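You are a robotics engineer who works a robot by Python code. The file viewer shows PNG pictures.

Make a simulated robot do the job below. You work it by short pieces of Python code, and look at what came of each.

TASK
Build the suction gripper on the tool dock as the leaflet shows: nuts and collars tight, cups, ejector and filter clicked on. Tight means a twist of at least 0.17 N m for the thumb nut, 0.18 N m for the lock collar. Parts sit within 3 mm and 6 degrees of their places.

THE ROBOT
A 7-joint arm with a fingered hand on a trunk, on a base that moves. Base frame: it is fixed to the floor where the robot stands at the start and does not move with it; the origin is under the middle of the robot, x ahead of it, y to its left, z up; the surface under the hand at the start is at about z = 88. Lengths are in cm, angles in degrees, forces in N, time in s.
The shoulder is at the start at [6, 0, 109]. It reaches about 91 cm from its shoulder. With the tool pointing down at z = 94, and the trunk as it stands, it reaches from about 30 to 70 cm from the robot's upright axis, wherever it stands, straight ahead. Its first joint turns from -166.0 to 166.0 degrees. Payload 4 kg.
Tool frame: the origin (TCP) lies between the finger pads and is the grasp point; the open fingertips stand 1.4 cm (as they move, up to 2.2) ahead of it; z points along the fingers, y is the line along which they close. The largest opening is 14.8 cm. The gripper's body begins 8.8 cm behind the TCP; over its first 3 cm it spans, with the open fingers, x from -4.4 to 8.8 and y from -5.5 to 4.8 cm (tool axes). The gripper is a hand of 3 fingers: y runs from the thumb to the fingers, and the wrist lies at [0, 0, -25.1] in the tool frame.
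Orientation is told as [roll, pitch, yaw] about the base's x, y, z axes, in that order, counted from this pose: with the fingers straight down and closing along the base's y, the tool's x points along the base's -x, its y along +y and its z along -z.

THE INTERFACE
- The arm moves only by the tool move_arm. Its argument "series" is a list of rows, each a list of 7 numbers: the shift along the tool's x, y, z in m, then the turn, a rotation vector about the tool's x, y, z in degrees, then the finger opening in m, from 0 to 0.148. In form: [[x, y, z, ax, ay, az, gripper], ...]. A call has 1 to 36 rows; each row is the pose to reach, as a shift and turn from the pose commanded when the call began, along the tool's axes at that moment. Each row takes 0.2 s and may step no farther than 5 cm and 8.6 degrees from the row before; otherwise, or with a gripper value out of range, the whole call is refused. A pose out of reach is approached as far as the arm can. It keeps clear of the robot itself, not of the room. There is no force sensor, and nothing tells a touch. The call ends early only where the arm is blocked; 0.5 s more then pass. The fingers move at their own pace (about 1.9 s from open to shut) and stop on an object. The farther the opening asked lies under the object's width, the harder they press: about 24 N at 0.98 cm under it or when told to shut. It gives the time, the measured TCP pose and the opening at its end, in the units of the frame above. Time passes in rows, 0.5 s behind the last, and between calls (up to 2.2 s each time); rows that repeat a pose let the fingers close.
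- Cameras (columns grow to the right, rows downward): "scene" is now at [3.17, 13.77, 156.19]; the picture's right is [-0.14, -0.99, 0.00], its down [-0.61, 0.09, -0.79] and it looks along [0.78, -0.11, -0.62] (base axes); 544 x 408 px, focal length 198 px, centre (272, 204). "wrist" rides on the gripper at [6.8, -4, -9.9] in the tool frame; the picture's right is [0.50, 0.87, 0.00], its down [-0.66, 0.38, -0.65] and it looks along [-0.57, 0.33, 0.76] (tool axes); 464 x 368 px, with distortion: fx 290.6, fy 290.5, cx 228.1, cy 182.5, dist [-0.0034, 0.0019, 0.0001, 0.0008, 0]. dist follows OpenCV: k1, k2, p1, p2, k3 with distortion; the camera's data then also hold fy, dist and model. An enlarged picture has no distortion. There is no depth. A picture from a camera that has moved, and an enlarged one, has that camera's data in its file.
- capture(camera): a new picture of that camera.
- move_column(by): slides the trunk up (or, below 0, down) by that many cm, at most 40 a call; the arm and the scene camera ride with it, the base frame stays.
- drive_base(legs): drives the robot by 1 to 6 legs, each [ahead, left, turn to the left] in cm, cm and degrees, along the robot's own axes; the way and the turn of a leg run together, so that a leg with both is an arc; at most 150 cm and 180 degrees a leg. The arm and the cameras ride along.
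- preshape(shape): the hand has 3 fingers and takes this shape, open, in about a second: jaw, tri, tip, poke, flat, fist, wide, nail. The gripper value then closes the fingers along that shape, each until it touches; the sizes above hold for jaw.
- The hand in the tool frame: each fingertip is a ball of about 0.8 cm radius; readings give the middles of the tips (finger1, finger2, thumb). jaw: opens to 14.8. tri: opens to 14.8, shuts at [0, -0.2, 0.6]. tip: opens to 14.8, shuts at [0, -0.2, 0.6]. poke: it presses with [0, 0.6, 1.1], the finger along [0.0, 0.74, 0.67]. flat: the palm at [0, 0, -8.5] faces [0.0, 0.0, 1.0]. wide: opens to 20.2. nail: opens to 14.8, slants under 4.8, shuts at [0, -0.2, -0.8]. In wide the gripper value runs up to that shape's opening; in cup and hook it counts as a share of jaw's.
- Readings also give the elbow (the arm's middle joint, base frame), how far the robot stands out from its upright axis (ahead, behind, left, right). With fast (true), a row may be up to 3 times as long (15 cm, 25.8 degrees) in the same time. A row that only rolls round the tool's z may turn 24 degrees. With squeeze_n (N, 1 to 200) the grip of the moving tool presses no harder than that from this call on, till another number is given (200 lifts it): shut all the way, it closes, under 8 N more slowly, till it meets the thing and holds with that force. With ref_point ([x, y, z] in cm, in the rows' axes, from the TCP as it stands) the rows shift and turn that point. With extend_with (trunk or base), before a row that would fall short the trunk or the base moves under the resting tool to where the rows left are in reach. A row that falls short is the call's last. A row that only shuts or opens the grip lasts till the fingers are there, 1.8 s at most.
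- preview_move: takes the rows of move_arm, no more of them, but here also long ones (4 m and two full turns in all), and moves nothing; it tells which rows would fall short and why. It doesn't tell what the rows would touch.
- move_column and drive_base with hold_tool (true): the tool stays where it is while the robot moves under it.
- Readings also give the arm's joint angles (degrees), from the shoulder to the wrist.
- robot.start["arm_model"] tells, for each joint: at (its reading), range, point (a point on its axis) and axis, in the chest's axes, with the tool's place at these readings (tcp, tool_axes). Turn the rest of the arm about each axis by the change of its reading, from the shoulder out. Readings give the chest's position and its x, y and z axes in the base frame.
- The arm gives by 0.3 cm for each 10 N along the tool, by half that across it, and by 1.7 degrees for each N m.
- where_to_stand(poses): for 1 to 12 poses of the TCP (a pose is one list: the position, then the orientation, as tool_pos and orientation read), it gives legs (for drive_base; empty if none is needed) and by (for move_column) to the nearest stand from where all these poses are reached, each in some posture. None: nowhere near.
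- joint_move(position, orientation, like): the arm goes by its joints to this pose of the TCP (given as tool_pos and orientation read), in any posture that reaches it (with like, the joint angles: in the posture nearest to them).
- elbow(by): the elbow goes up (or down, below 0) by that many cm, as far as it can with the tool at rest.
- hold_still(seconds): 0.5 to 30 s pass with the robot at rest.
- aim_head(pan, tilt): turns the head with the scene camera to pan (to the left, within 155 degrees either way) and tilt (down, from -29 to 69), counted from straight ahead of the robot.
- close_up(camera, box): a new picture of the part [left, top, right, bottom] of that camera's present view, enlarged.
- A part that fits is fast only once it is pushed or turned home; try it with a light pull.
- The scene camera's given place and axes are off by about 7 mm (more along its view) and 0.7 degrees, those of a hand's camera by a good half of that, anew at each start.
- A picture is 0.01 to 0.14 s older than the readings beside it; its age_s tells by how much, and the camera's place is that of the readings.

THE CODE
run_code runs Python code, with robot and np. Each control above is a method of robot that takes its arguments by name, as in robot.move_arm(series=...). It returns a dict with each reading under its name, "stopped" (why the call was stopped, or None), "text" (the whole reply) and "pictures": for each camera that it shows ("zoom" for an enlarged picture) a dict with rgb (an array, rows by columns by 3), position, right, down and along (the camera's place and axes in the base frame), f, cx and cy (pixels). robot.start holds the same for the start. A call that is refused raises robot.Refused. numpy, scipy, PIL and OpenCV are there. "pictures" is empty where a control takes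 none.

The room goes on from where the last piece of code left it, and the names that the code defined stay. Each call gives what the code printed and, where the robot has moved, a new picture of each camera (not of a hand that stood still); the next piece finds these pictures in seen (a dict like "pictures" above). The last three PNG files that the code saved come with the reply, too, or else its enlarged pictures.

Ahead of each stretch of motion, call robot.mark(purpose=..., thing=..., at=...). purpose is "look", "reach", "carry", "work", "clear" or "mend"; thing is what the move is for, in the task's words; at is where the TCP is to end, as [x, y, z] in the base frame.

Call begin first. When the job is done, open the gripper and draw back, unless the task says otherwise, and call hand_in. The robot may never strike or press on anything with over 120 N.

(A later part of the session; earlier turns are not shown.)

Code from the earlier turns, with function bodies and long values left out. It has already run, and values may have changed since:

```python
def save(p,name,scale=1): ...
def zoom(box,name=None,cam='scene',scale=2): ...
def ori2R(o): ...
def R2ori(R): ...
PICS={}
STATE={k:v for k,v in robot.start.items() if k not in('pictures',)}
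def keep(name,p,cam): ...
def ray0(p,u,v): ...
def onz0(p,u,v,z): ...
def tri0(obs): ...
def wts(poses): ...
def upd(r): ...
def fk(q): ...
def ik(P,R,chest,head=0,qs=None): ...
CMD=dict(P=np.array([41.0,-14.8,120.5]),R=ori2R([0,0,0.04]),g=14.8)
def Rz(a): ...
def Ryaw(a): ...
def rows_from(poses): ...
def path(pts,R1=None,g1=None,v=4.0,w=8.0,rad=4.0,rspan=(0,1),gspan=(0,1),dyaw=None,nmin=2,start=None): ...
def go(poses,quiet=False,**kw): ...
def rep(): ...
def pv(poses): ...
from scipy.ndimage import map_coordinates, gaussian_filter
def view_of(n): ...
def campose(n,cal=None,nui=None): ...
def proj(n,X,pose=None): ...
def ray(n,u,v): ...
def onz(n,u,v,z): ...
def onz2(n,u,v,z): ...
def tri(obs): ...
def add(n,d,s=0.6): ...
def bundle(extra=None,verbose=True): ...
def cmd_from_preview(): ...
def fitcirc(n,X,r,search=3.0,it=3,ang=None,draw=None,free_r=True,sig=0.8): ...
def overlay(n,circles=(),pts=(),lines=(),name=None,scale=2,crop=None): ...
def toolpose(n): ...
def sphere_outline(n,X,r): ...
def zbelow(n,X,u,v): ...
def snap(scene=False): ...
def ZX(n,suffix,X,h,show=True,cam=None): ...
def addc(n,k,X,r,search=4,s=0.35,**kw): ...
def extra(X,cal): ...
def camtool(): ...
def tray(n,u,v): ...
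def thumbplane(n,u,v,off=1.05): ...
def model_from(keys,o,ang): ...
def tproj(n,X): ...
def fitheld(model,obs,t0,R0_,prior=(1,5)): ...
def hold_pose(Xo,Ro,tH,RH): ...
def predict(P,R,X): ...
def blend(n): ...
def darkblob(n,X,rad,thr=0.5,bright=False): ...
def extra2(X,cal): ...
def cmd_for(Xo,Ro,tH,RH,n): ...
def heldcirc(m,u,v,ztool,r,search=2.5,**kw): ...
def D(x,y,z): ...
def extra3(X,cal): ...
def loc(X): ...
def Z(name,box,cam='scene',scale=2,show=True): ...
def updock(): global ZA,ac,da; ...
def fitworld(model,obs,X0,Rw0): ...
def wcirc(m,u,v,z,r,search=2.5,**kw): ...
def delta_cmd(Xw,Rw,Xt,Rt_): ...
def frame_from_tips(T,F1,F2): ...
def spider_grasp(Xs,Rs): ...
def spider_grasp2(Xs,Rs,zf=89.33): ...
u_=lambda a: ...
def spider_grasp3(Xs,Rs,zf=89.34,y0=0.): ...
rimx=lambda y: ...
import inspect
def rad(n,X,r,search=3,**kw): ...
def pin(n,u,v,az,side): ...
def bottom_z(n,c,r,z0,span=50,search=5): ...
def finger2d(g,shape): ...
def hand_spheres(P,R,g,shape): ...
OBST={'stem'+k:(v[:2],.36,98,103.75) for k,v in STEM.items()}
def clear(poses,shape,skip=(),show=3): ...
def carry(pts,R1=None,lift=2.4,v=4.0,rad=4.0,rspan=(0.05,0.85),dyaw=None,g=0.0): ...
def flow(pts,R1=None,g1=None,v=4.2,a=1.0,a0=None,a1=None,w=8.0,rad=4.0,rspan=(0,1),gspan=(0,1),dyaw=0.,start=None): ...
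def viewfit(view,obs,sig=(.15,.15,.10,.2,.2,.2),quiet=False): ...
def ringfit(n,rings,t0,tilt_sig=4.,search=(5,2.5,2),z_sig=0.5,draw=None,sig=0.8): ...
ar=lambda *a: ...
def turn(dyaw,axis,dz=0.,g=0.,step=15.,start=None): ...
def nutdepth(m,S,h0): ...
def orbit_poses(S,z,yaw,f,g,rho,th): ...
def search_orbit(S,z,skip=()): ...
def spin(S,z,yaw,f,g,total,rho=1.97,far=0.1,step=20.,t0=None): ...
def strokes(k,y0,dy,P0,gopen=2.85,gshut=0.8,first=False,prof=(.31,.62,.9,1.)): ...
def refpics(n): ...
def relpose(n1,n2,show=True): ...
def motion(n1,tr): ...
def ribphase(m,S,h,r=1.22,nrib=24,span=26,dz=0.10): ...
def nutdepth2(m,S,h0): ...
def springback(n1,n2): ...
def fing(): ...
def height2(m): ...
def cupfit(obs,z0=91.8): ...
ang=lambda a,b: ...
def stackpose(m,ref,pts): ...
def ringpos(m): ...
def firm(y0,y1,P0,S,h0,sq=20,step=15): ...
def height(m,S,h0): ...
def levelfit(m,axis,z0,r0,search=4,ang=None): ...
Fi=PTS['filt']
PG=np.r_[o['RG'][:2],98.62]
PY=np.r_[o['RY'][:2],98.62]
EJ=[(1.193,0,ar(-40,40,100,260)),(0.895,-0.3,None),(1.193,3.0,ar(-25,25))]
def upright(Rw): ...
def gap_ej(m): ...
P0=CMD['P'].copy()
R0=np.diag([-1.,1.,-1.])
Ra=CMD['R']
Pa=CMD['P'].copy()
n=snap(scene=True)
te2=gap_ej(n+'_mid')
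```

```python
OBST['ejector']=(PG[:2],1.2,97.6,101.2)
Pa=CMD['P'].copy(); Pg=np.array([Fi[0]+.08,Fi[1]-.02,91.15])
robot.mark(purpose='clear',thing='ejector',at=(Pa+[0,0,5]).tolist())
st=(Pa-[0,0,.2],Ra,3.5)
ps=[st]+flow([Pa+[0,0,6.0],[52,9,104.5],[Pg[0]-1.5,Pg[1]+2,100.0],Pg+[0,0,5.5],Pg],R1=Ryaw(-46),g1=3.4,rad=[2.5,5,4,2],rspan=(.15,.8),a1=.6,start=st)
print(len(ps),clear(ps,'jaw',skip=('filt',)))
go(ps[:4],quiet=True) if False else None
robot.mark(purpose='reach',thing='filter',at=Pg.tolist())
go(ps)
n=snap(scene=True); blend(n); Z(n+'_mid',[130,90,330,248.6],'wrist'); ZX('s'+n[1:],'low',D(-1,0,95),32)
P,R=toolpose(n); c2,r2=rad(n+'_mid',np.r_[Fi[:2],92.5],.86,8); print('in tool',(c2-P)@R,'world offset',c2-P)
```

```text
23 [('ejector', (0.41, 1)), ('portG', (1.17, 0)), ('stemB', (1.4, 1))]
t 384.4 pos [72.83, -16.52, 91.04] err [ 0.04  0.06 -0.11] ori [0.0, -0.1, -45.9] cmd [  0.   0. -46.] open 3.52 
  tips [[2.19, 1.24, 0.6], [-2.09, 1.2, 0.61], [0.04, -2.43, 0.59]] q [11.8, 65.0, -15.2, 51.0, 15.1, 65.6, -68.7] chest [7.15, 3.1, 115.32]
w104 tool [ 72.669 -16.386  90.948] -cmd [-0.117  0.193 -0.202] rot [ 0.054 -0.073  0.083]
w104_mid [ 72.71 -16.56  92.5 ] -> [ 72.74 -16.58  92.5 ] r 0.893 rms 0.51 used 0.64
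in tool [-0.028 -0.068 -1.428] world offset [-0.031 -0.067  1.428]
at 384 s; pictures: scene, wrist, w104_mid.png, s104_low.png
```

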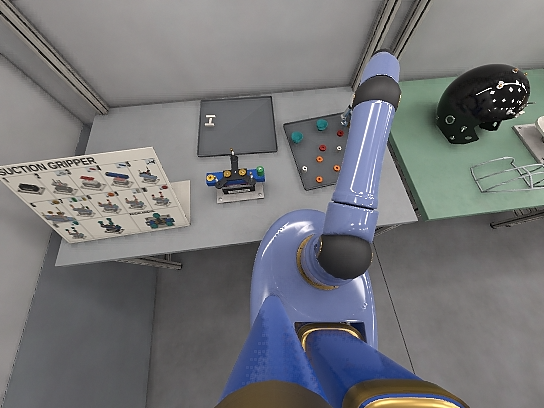

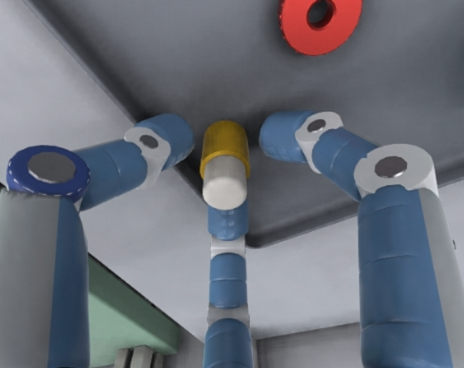

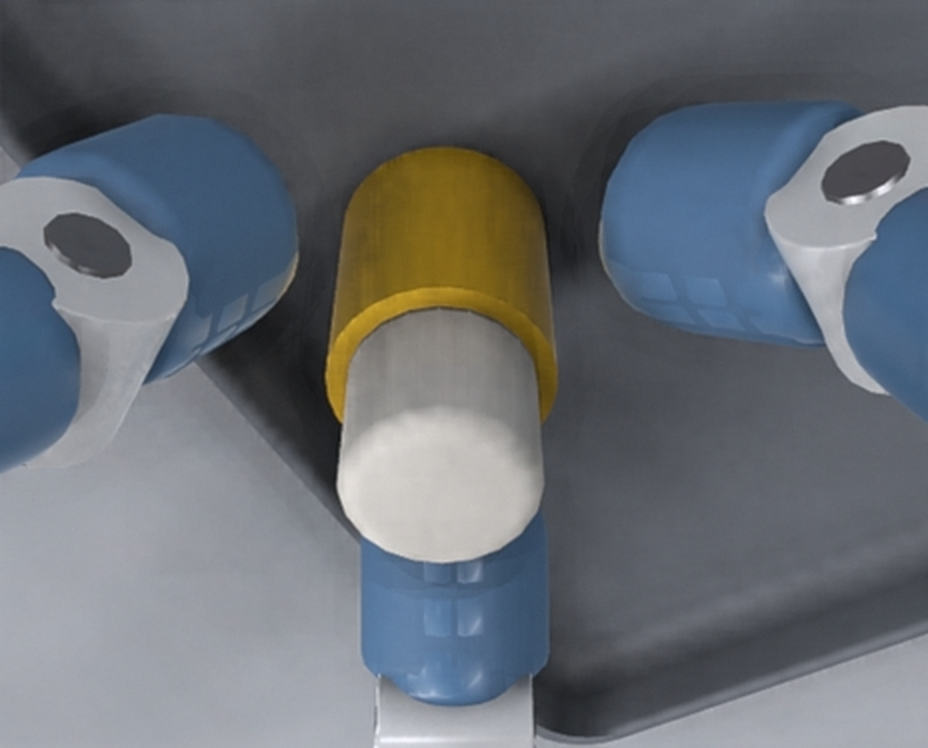

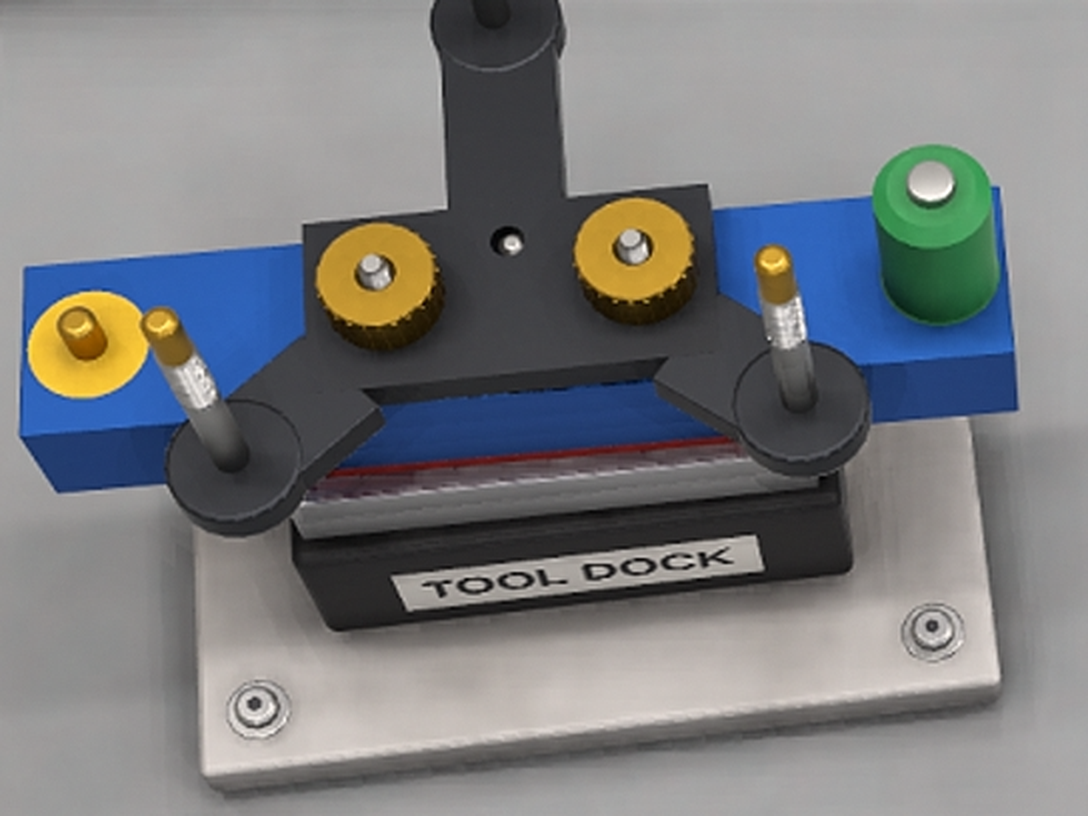

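```python
m='w104_mid'; P,R=toolpose(m); C=campose(m)[0]; a0=np.degrees(np.arctan2(C[1]-Fi[1],C[0]-Fi[0]))
cb,rb=rad(m,np.r_[c2[:2],88.47],1.1,6,ang=a0+np.arange(-65,66,3.))
for z in (91.0,91.1,91.2): rad(m,np.r_[c2[:2],z],1.1,5,ang=a0+np.arange(-110,111,3.))
for z in (91.0,91.1,91.2): rad(m,np.r_[c2[:2],z],.9,4,ang=a0+np.arange(-70,71,3.))
for z in (92.3,92.4,92.5): rad(m,np.r_[c2[:2],z],.89,4,ang=a0+np.arange(90,271,3.))
```

```text
w104_mid [ 72.74 -16.58  88.47] -> [ 72.76 -16.6   88.47] r 1.095 rms 0.18 used 1.00
w104_mid [ 72.74 -16.58  91.  ] -> [ 72.76 -16.6   91.  ] r 1.096 rms 0.26 used 0.92
w104_mid [ 72.74 -16.58  91.1 ] -> [ 72.69 -16.57  91.1 ] r 1.085 rms 0.25 used 0.92
w104_mid [ 72.74 -16.58  91.2 ] -> [ 72.61 -16.55  91.2 ] r 1.074 rms 0.26 used 0.92
w104_mid [ 72.74 -16.58  91.  ] -> [ 72.83 -16.64  91.  ] r 0.931 rms 0.40 used 0.79
w104_mid [ 72.74 -16.58  91.1 ] -> [ 72.76 -16.61  91.1 ] r 0.923 rms 0.41 used 0.79
w104_mid [ 72.74 -16.58  91.2 ] -> [ 72.68 -16.59  91.2 ] r 0.914 rms 0.41 used 0.79
w104_mid [ 72.74 -16.58  92.3 ] -> [ 72.94 -16.65  92.3 ] r 0.891 rms 0.33 used 0.98
w104_mid [ 72.74 -16.58  92.4 ] -> [ 72.86 -16.62  92.4 ] r 0.878 rms 0.30 used 1.00
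w104_mid [ 72.74 -16.58  92.5 ] -> [ 72.77 -16.6   92.5 ] r 0.867 rms 0.32 used 1.00
at 384 s; pictures: none, as the robot has not moved
```

```python
FI=[(1.095,0,ar(-40,40,85,105,255,275)),(1.095,2.53,ar(-25,25)),(0.867,-1.5,ar(90,270))]
tf,Rf=ringfit('w104_mid',FI,(np.r_[cb[:2],91.0]-P)@R)
Pg=CMD['P']+[0,-.07,-.08]
go([(Pg,CMD['R'],3.4),(Pg,CMD['R'],0.)],squeeze_n=12,quiet=True); print(STATE['opening'],STATE['fingertips'])
Ph=np.array([PY[0]+.07,PY[1]-.07,104.4])
robot.mark(purpose='carry',thing='filter',at=[float(PY[0]),float(PY[1]),100.2])
ps=flow([Pg+[0,0,8],[54,14,108.3],[Ph[0],Ph[1],108.8],Ph],R1=Ryaw(0),rad=[5,9,2.4],a0=.6,a1=.7,rspan=(.1,.85))
print(len(ps),clear([(p,R,2.1) for p,R,g in ps],'jaw',skip=('filt',)),min([p[2] for p,R,g in ps if 20<p[1]<38]))
go(ps); OBST.pop('filt')
n=snap(scene=True); blend(n)
Z(n+'_mid',[130,60,330,218.6],'wrist'); ZX('s'+n[1:],'dock',D(0,6,101),25)
tf,Rf=ringfit(n+'_mid',FI,tf+[0,0,-.05],search=(8,4,2))
```

```text
w104_mid held [-0.047 -0.064  0.059  0.234  0.065] sd [0.007 0.004 0.01  0.157 0.132] inl [0.97, 1.0, 0.98]
1.99 [[1.44, 0.75, 0.47], [-1.44, 0.81, 0.51], [-0.07, -1.55, 0.49]]
25 [('stemC', (2.08, 24)), ('colC', (3.29, 0)), ('stemA', (3.39, 17))] 108.45563715424286
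t 391.3 pos [40.97, 39.96, 104.37] err [-0.02  0.04 -0.03] ori [-0.1, 0.0, -0.1] cmd [ 0.  0. -0.] open 1.91 
  tips [[1.42, 0.74, 0.6], [-1.44, 0.81, 0.51], [-0.07, -1.55, 0.49]] q [-48.9, 24.6, 5.2, 99.2, -2.7, 56.3, -34.8] chest [7.2, 3.04, 115.31]
w105 tool [ 40.981  39.95  104.389] -cmd [-0.011  0.032 -0.011] rot [-0.138  0.013 -0.052]
w105_mid held [-0.002  0.072 -0.053  1.179 -0.061] sd [0.008 0.005 0.011 0.174 0.154] inl [0.97, 0.69, 0.98]
at 391 s; pictures: scene, wrist, w105_mid.png, s105_dock.png
```

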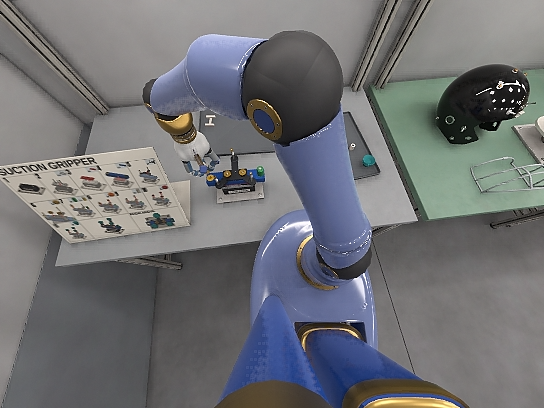

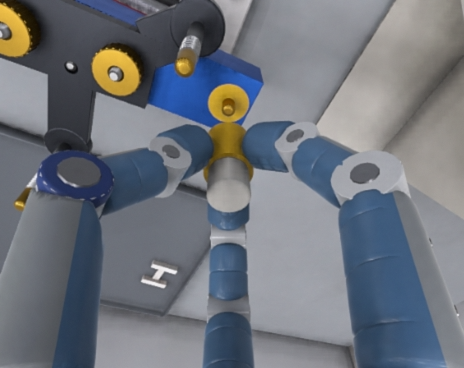

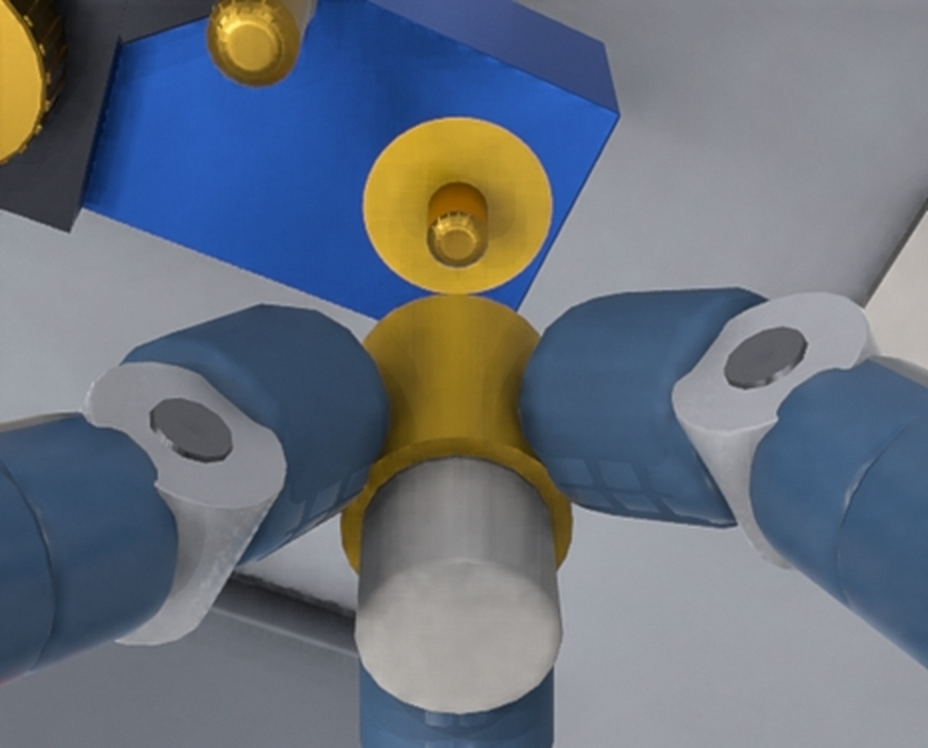

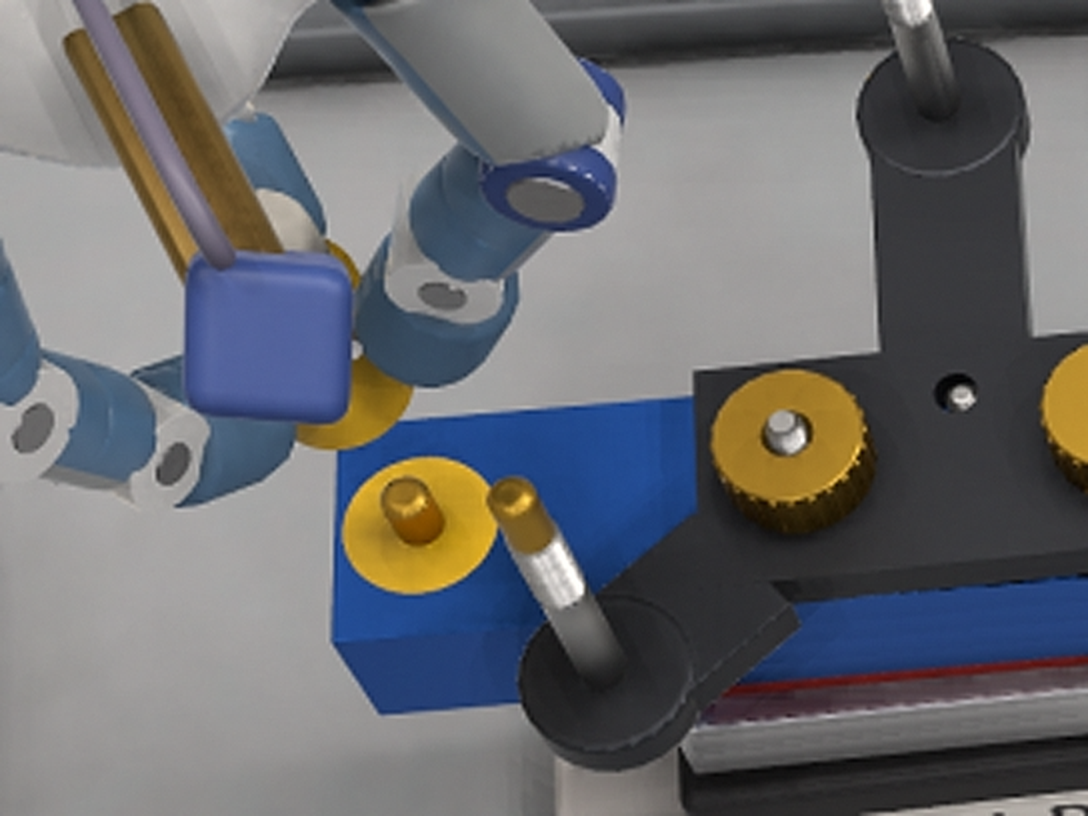

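```python
P,R=toolpose('w105'); c,rr=rad('w105_mid',np.r_[PY[:2],97.655],1.25,8)
C=campose('w105_mid')[0]; print('depth by ring size',C+(c-C)*1.248/rr)
foot=P+R@(tf+Rf@[0,0,2.53]); print('foot',foot,'port',c,'tool-cmd',P-CMD['P'],'axis',R@Rf@[0,0,1])
Rw=R@Rf; Pt,Rt=delta_cmd(foot,Rw,np.r_[c[0],c[1],98.02],upright(Rw)); print(Pt,R2ori(Rt))
go(flow([Pt+[0,0,2.2],Pt],R1=Rt,v=1.0,a=.5,a1=.1,rad=.6,rspan=(0,.45)))
n=snap(scene=True); blend(n)
Z(n+'_mid',[130,60,330,218.6],'wrist'); Z(n+'_foot',[195,100,255,147.6],'wrist')
tf2,Rf2=ringfit(n+'_mid',FI,tf+[0,0,-.05],search=(8,4,2)); P,R=toolpose(n); print('foot',P+R@(tf2+Rf2@[0,0,2.53]))
```

```text
w105_mid [40.92 39.99 97.66] -> [40.99 40.   97.66] r 1.253 rms 0.21 used 1.00
depth by ring size [40.967 39.989 97.715]
foot [ 40.989  39.953 101.913] port [40.992 40.003 97.655] tool-cmd [-0.009  0.019 -0.01 ] axis [ 0.001 -0.022 -1.   ]
[ 40.999  39.913 100.505] [1.259 0.056 0.001]
t 393.7 pos [41.02, 39.97, 100.55] err [0.02 0.06 0.04] ori [1.3, 0.1, -0.1] cmd [1.26 0.06 0.  ] open 1.68 
  tips [[1.12, 0.74, 0.43], [-1.24, 0.75, 0.37], [0.0, -1.22, 0.54]] q [-48.1, 27.3, 5.6, 102.8, -2.3, 49.0, -35.4] chest [7.2, 3.03, 115.31]
w106 tool [ 40.98   39.94  100.669] -cmd [-0.019  0.027  0.164] rot [ 0.156 -0.042 -0.036]
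w106_mid held [-0.014  0.044 -0.129  0.491  0.327] sd [0.01  0.007 0.013 0.23  0.186] inl [0.58, 1.0, 0.83]
foot [40.996 40.011 98.158]
at 394 s; pictures: scene, wrist, w106_mid.png, w106_foot.png
```

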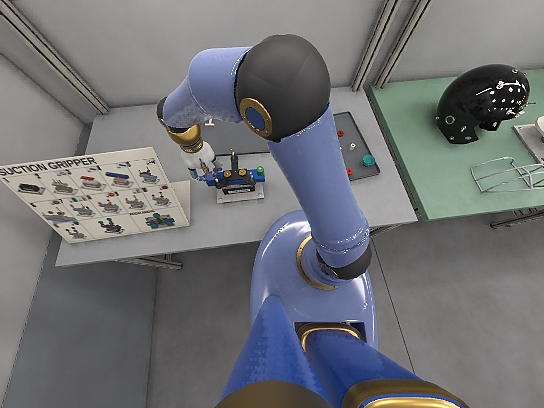

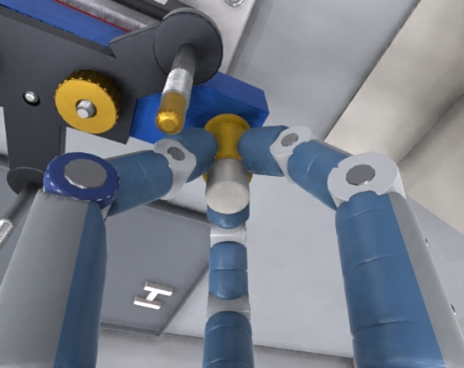

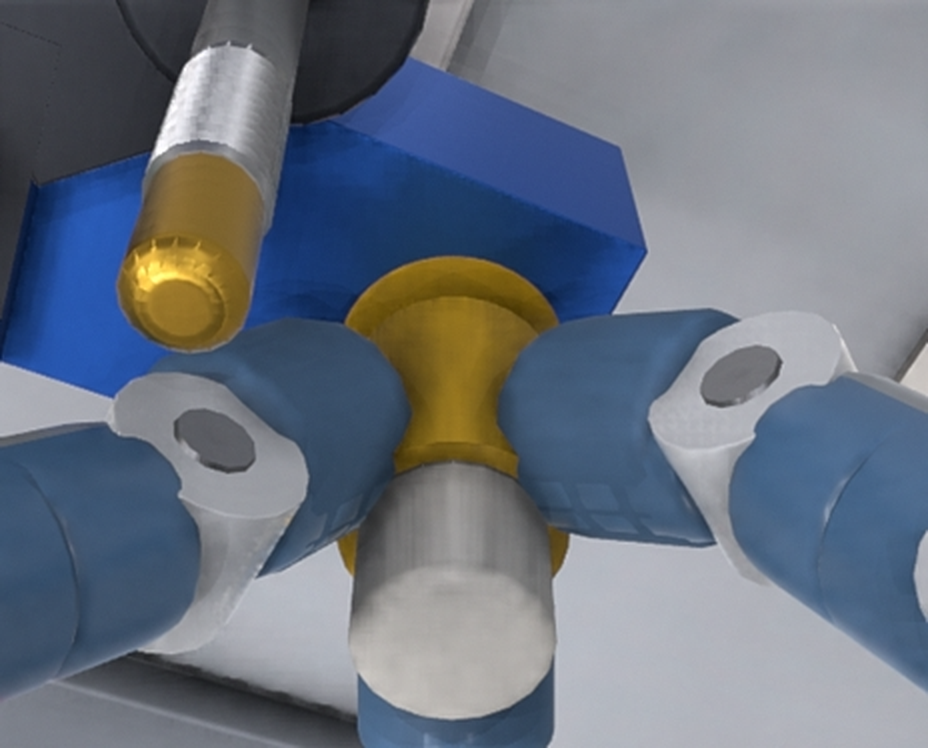

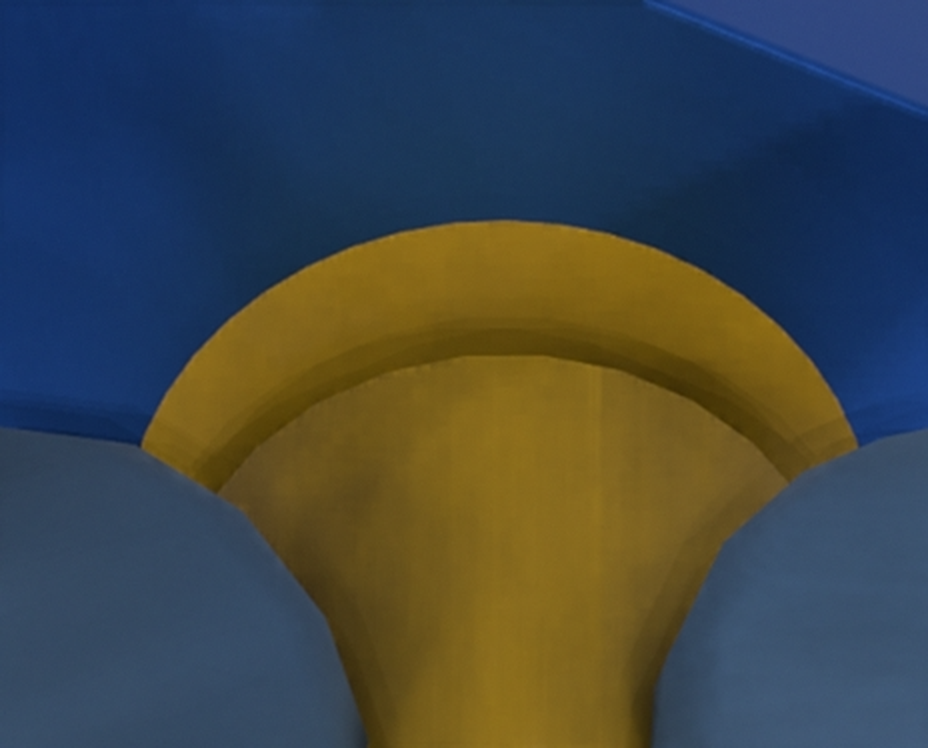

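```python
robot.mark(purpose='work',thing='filter',at=(CMD['P']-[0,0,.5]).tolist())
Pa=CMD['P'].copy(); Ra=CMD['R']
go([(Pa-[0,0,d],Ra,0.) for d in (.18,.36,.54,.7,.83)],squeeze_n=16)
n=snap(scene=True); blend(n)
Z(n+'_mid',[130,60,330,218.6],'wrist'); Z(n+'_foot',[195,100,255,147.6],'wrist')
tf2,Rf2=ringfit(n+'_mid',FI,tf2+[0,0,-.05],search=(8,4,2)); P,R=toolpose(n); print('foot',P+R@(tf2+Rf2@[0,0,2.53]))
```

```text
t 394.8 pos [40.95, 40.0, 100.08] err [-0.05  0.09  0.4 ] ori [1.4, 0.0, -0.1] cmd [1.26 0.06 0.  ] open 1.74 
  tips [[1.12, 0.74, 0.43], [-1.24, 0.75, 0.37], [-0.01, -1.28, 0.42]] q [-48.1, 27.8, 5.6, 103.1, -2.4, 48.1, -35.2] chest [7.17, 2.99, 115.33]
w107 tool [ 41.018  40.123 100.139] -cmd [0.019 0.21  0.464] rot [ 0.201 -0.185 -0.078]
w107_mid held [ 0.011  0.033 -0.205  2.735  1.753] sd [0.011 0.007 0.014 0.213 0.196] inl [0.58, 0.69, 0.87]
foot [40.904 39.955 97.57 ]
at 395 s; pictures: scene, wrist, w107_mid.png, w107_foot.png
```

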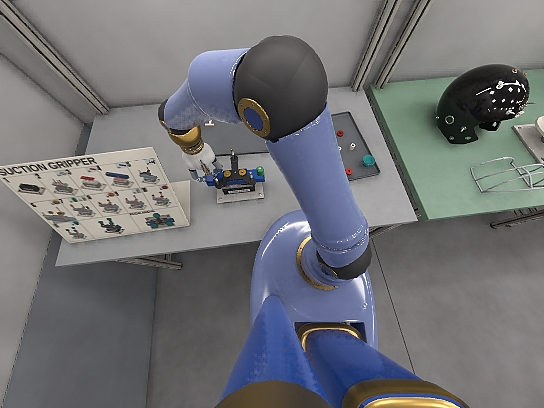

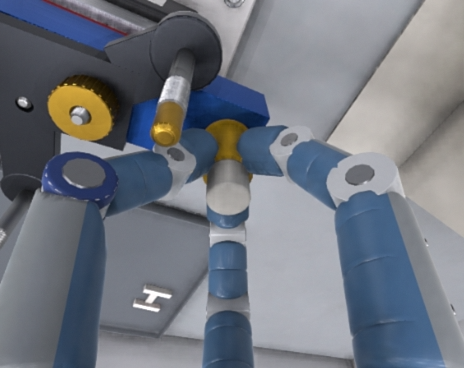

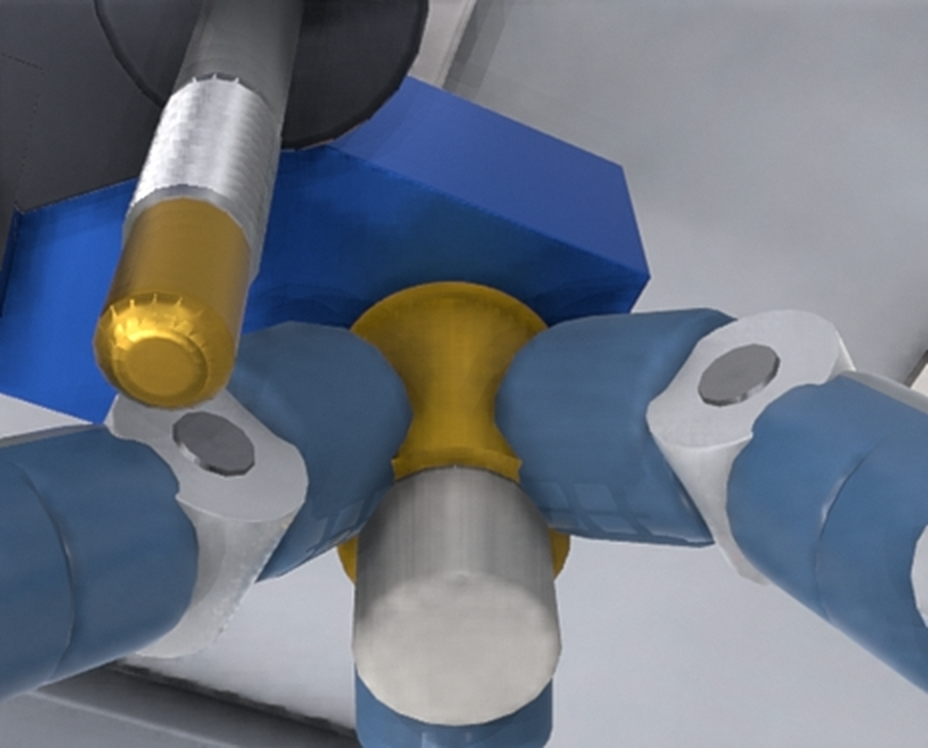

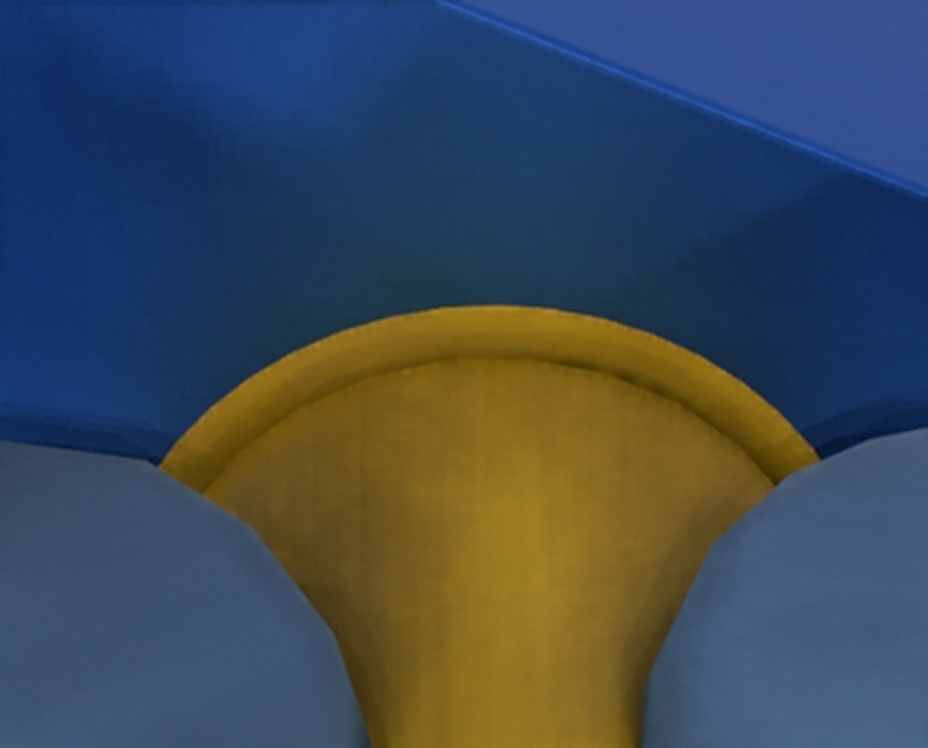

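```python
Pa=CMD['P'].copy()
go([(Pa+[0,0,d],Ra,0.) for d in (.25,.48,.68)])
n=snap(scene=True); blend(n)
Z(n+'_foot',[195,100,255,147.6],'wrist'); ZX('s'+n[1:],'dock',D(0,6,101),25)
```

```text
t 395.7 pos [40.89, 40.01, 100.14] err [-0.11  0.1  -0.22] ori [1.3, 0.1, -0.1] cmd [1.26 0.06 0.  ] open 1.73 
  tips [[1.12, 0.74, 0.43], [-1.24, 0.75, 0.37], [-0.01, -1.28, 0.42]] q [-48.1, 27.6, 5.6, 103.0, -2.4, 48.6, -35.2] chest [7.22, 3.04, 115.29]
w108 tool [ 40.926  39.868 100.194] -cmd [-0.073 -0.045 -0.161] rot [ 0.142 -0.096 -0.119]
at 396 s; pictures: scene, wrist, w108_foot.png, s108_dock.png
```

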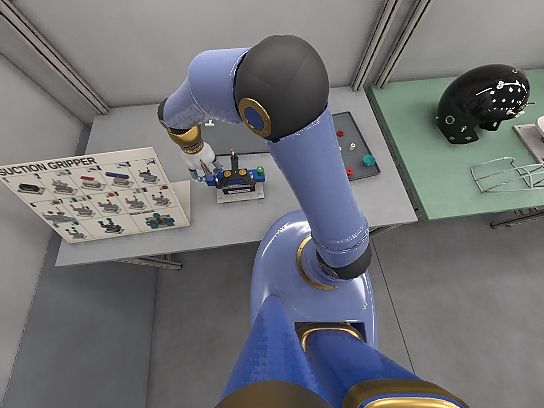

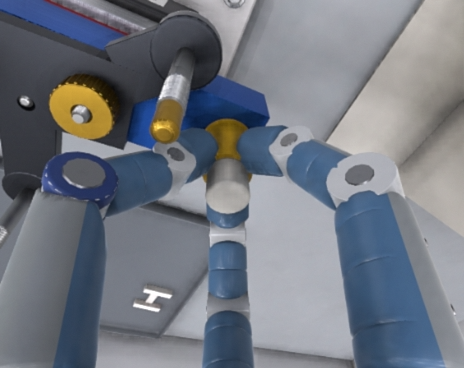

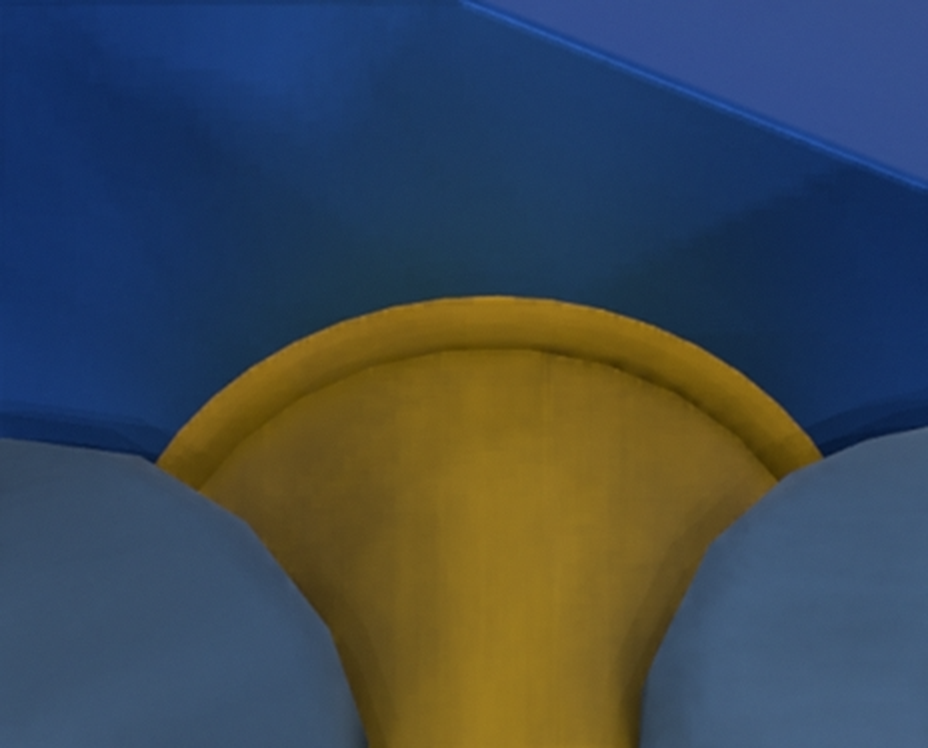

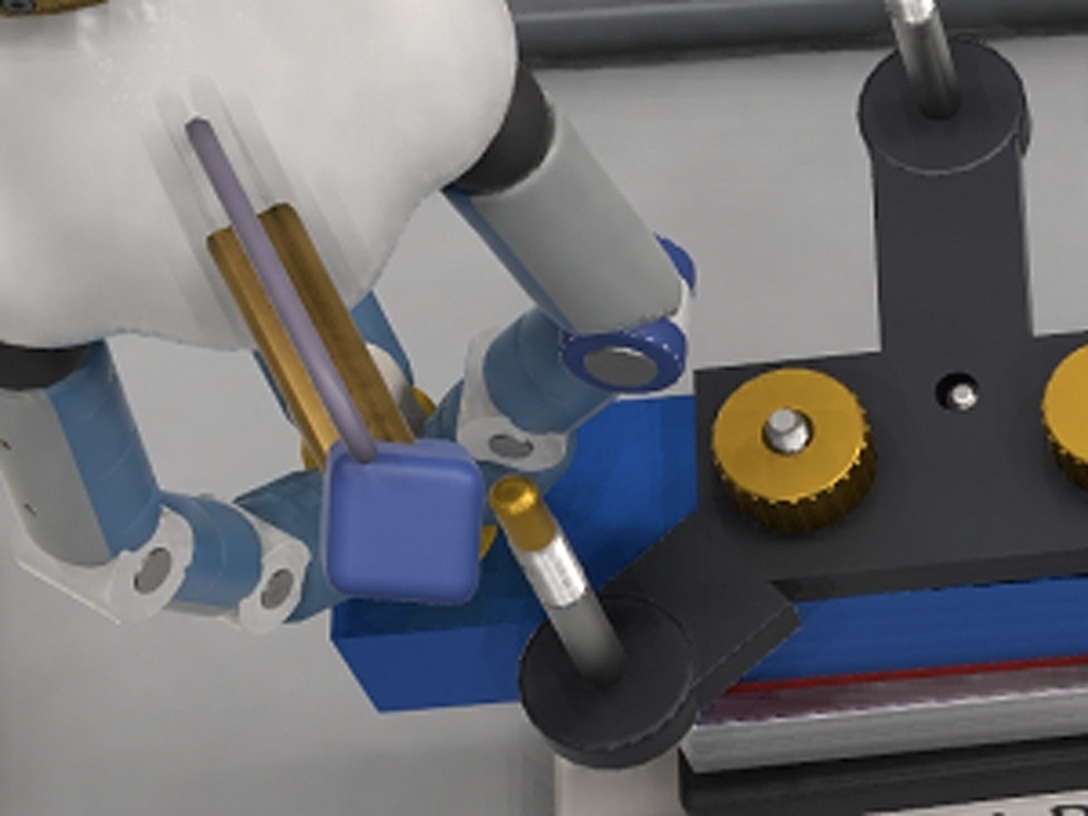

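```python
def footgap(m,port,rf,rring=1.248):
    C=campose(m)[0]; a0=np.degrees(np.arctan2(C[1]-port[1],C[0]-port[0])); an=a0+np.arange(-42,43,1.5); e=u_(a0)
    im=gaussian_filter(np.asarray(PICS[m]['rgb'],float),(1,1,0))
    # start from the profile along the line of sight
    s=np.arange(0.6,1.9,.004); uv=proj(m,np.r_[port[:2],97.655]+s[:,None]*e); pr=np.stack([map_coordinates(im[...,k],[uv[:,1]-.5,uv[:,0]-.5],order=1,mode='nearest') for k in range(3)],1)
    g=np.linalg.norm(np.gradient(pr,axis=0),axis=1); i=g.argmax(); g2=g.copy(); g2[i-9:]=0; g2[:max(0,i-120)]=0; j=g2.argmax()
    cr,_,_,sh=fitcirc(m,np.r_[port[:2],97.655]+(s[i]-rring)*e,rring,6,ang=an,free_r=False); cf,_,_,sh2=fitcirc(m,cr+(s[j]-s[i]+rring-rf)*e,rf,4,ang=an,free_r=False)
    k=np.linalg.norm((C-cf-rf*e)[:2])/(C[2]-97.655); print(m,'gap %.3f'%(-((cf-cr)@e)/k),'side %.3f'%np.cross(e,cf-cr)[2],round(sh,2),round(sh2,2))
for m in ('w101_foot','w102_foot','w103_foot'): footgap(m,PG,1.193)
for m in ('w106_foot','w107_foot','w108_foot'): footgap(m,c,1.094)
```

```text
w101_foot gap 0.026 side -0.015 1.0 0.42
w102_foot gap -0.006 side -0.000 1.0 0.72
w103_foot gap -0.002 side -0.000 1.0 0.68
w106_foot gap 0.556 side -0.008 1.0 0.91
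w107_foot gap -0.115 side 0.003 1.0 0.25
w108_foot gap 0.058 side -0.001 1.0 0.98
at 396 s; pictures: none, as the robot has not moved
```

```python
Pa=CMD['P'].copy()
go([(Pa-[0,0,d],Ra,0.) for d in (.3,.6,.82,1.0)],squeeze_n=20)
n=snap(scene=True); blend(n)
Z(n+'_foot',[195,100,255,147.6],'wrist'); footgap(n+'_foot',c,1.094)
```

```text
t 396.7 pos [40.94, 39.93, 99.97] err [-0.06  0.02  0.61] ori [1.6, -0.2, -0.1] cmd [1.26 0.06 0.  ] open 1.75 
  tips [[1.12, 0.74, 0.43], [-1.06, 0.76, 0.39], [-0.01, -1.28, 0.42]] q [-48.0, 27.8, 5.7, 103.2, -2.5, 47.8, -35.2] chest [7.0, 3.01, 115.29]
w109 tool [ 40.811  40.02  100.189] -cmd [-0.188  0.108  0.834] rot [ 0.475 -0.263 -0.07 ]
w109_foot gap 0.044 side -0.000 0.96 0.95
at 397 s; pictures: scene, wrist, w109_foot.png
```

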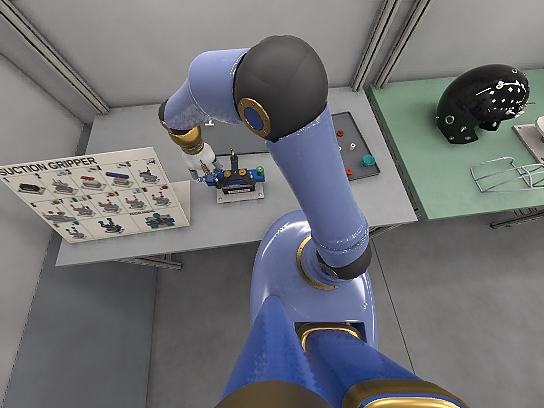

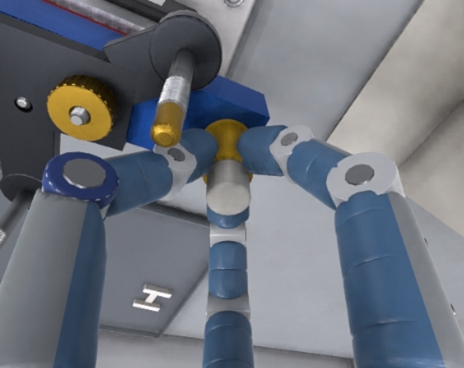

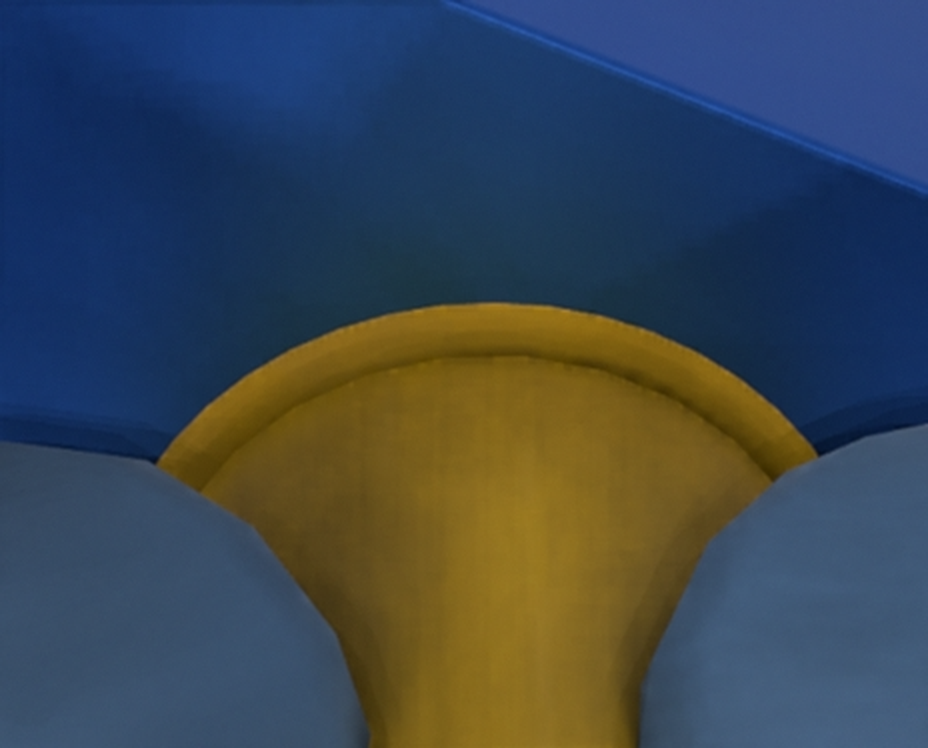

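```python
save(PICS['w0_tray2'],'a.png',2); save(PICS['s3_tray2'],'b.png',2); save(PICS['w3_tray2'],'c.png',2)
```

```text
at 397 s; pictures: a.png, b.png, c.png
```

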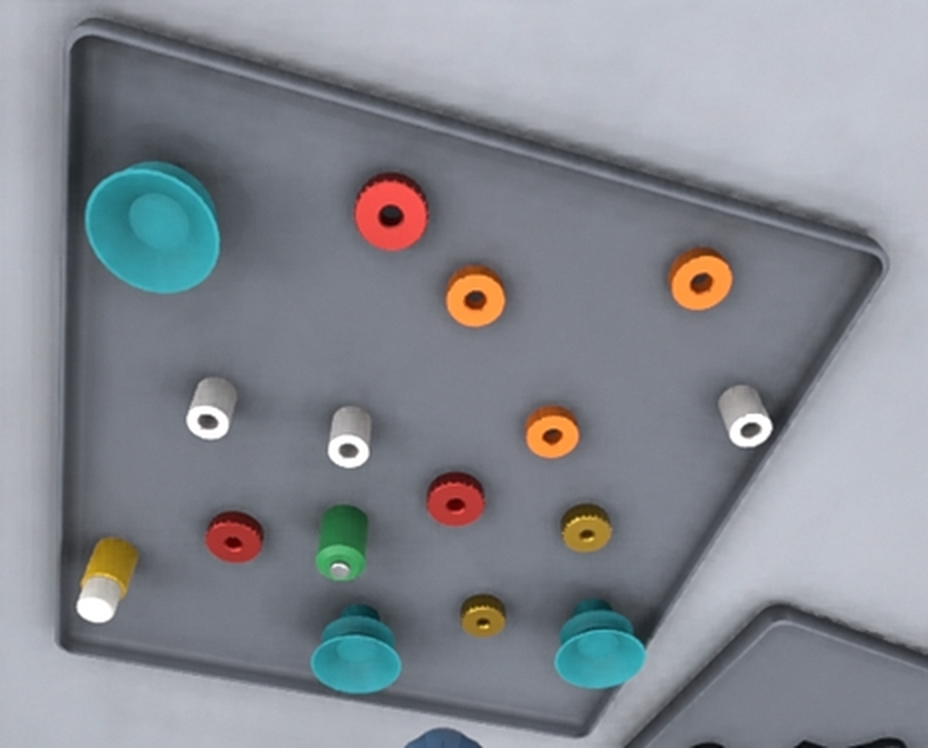

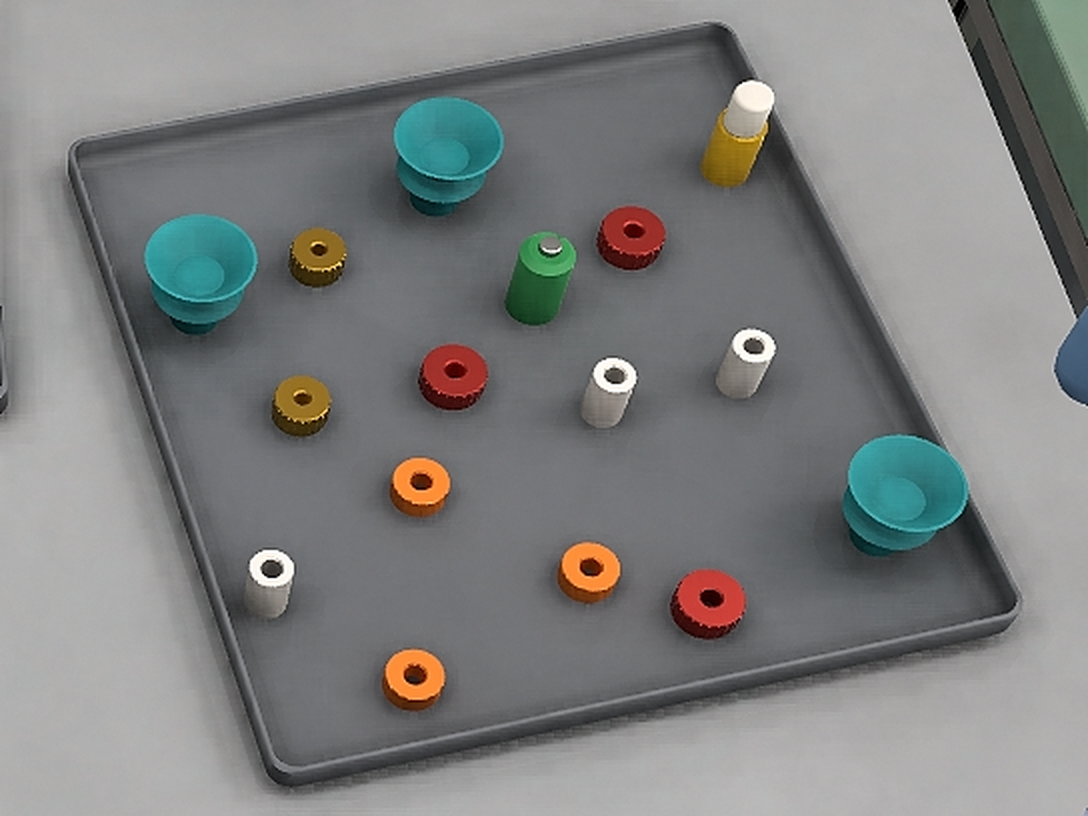

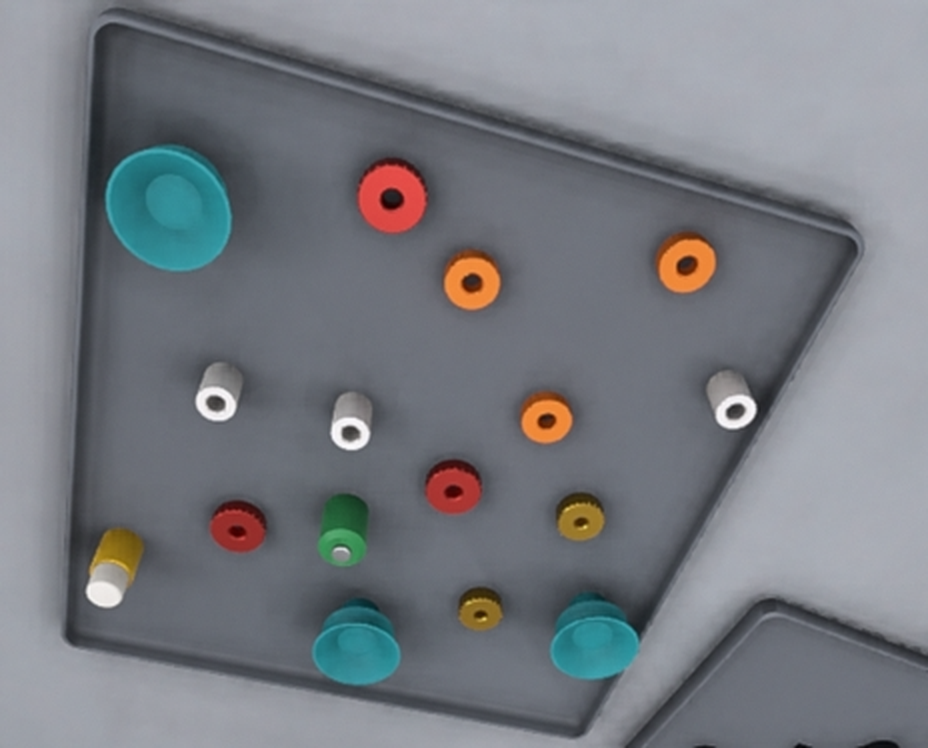

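```python
for z in (89.55,89.75):
    print(z,'near',onz2('s3_tray2',[330,980],[763,626],z).round(2).tolist() if False else [onz2('s3_tray2',u,v,z).round(2).tolist() for u,v in [(330,763),(980,619)]],[onz2('w0_tray2',u,v,z).round(2).tolist() for u,v in [(850,240),(120,35)]])
    print(z,'left',[onz2('s3_tray2',u,v,z).round(2).tolist() for u,v in [(262,735),(85,195)]],[onz2('w0_tray2',u,v,z).round(2).tolist() for u,v in [(868,290),(680,592)]],[onz2('w41_nut',u,v,z).round(2).tolist() for u,v in [(725,5),(922,208)]])
    print(z,'right',[onz2('s3_tray2',u,v,z).round(2).tolist() for u,v in [(1008,580),(742,47)]],[onz2('w0_tray2',u,v,z).round(2).tolist() for u,v in [(71,70),(60,620)]])
```

```text
89.55 near [[40.81, 3.3, 89.55], [47.6, -23.44, 89.55]] [[40.7, 3.33, 89.55], [47.48, -23.74, 89.55]]
89.55 left [[42.08, 5.93, 89.55], [69.97, 12.71, 89.55]] [[41.93, 5.57, 89.55], [59.71, 10.23, 89.55]] [[59.26, 10.04, 89.55], [65.39, 11.67, 89.55]]
89.55 right [[49.5, -24.91, 89.55], [79.0, -17.83, 89.55]] [[49.43, -24.89, 89.55], [78.17, -17.75, 89.55]]
89.75 near [[40.7, 3.34, 89.75], [47.46, -23.33, 89.75]] [[40.66, 3.21, 89.75], [47.4, -23.71, 89.75]]
89.75 left [[41.96, 5.96, 89.75], [69.77, 12.72, 89.75]] [[41.88, 5.43, 89.75], [59.56, 10.06, 89.75]] [[59.16, 10.04, 89.75], [65.24, 11.66, 89.75]]
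89.75 right [[49.35, -24.8, 89.75], [78.77, -17.73, 89.75]] [[49.34, -24.85, 89.75], [77.92, -17.76, 89.75]]
at 397 s; pictures: none, as the robot has not moved
```

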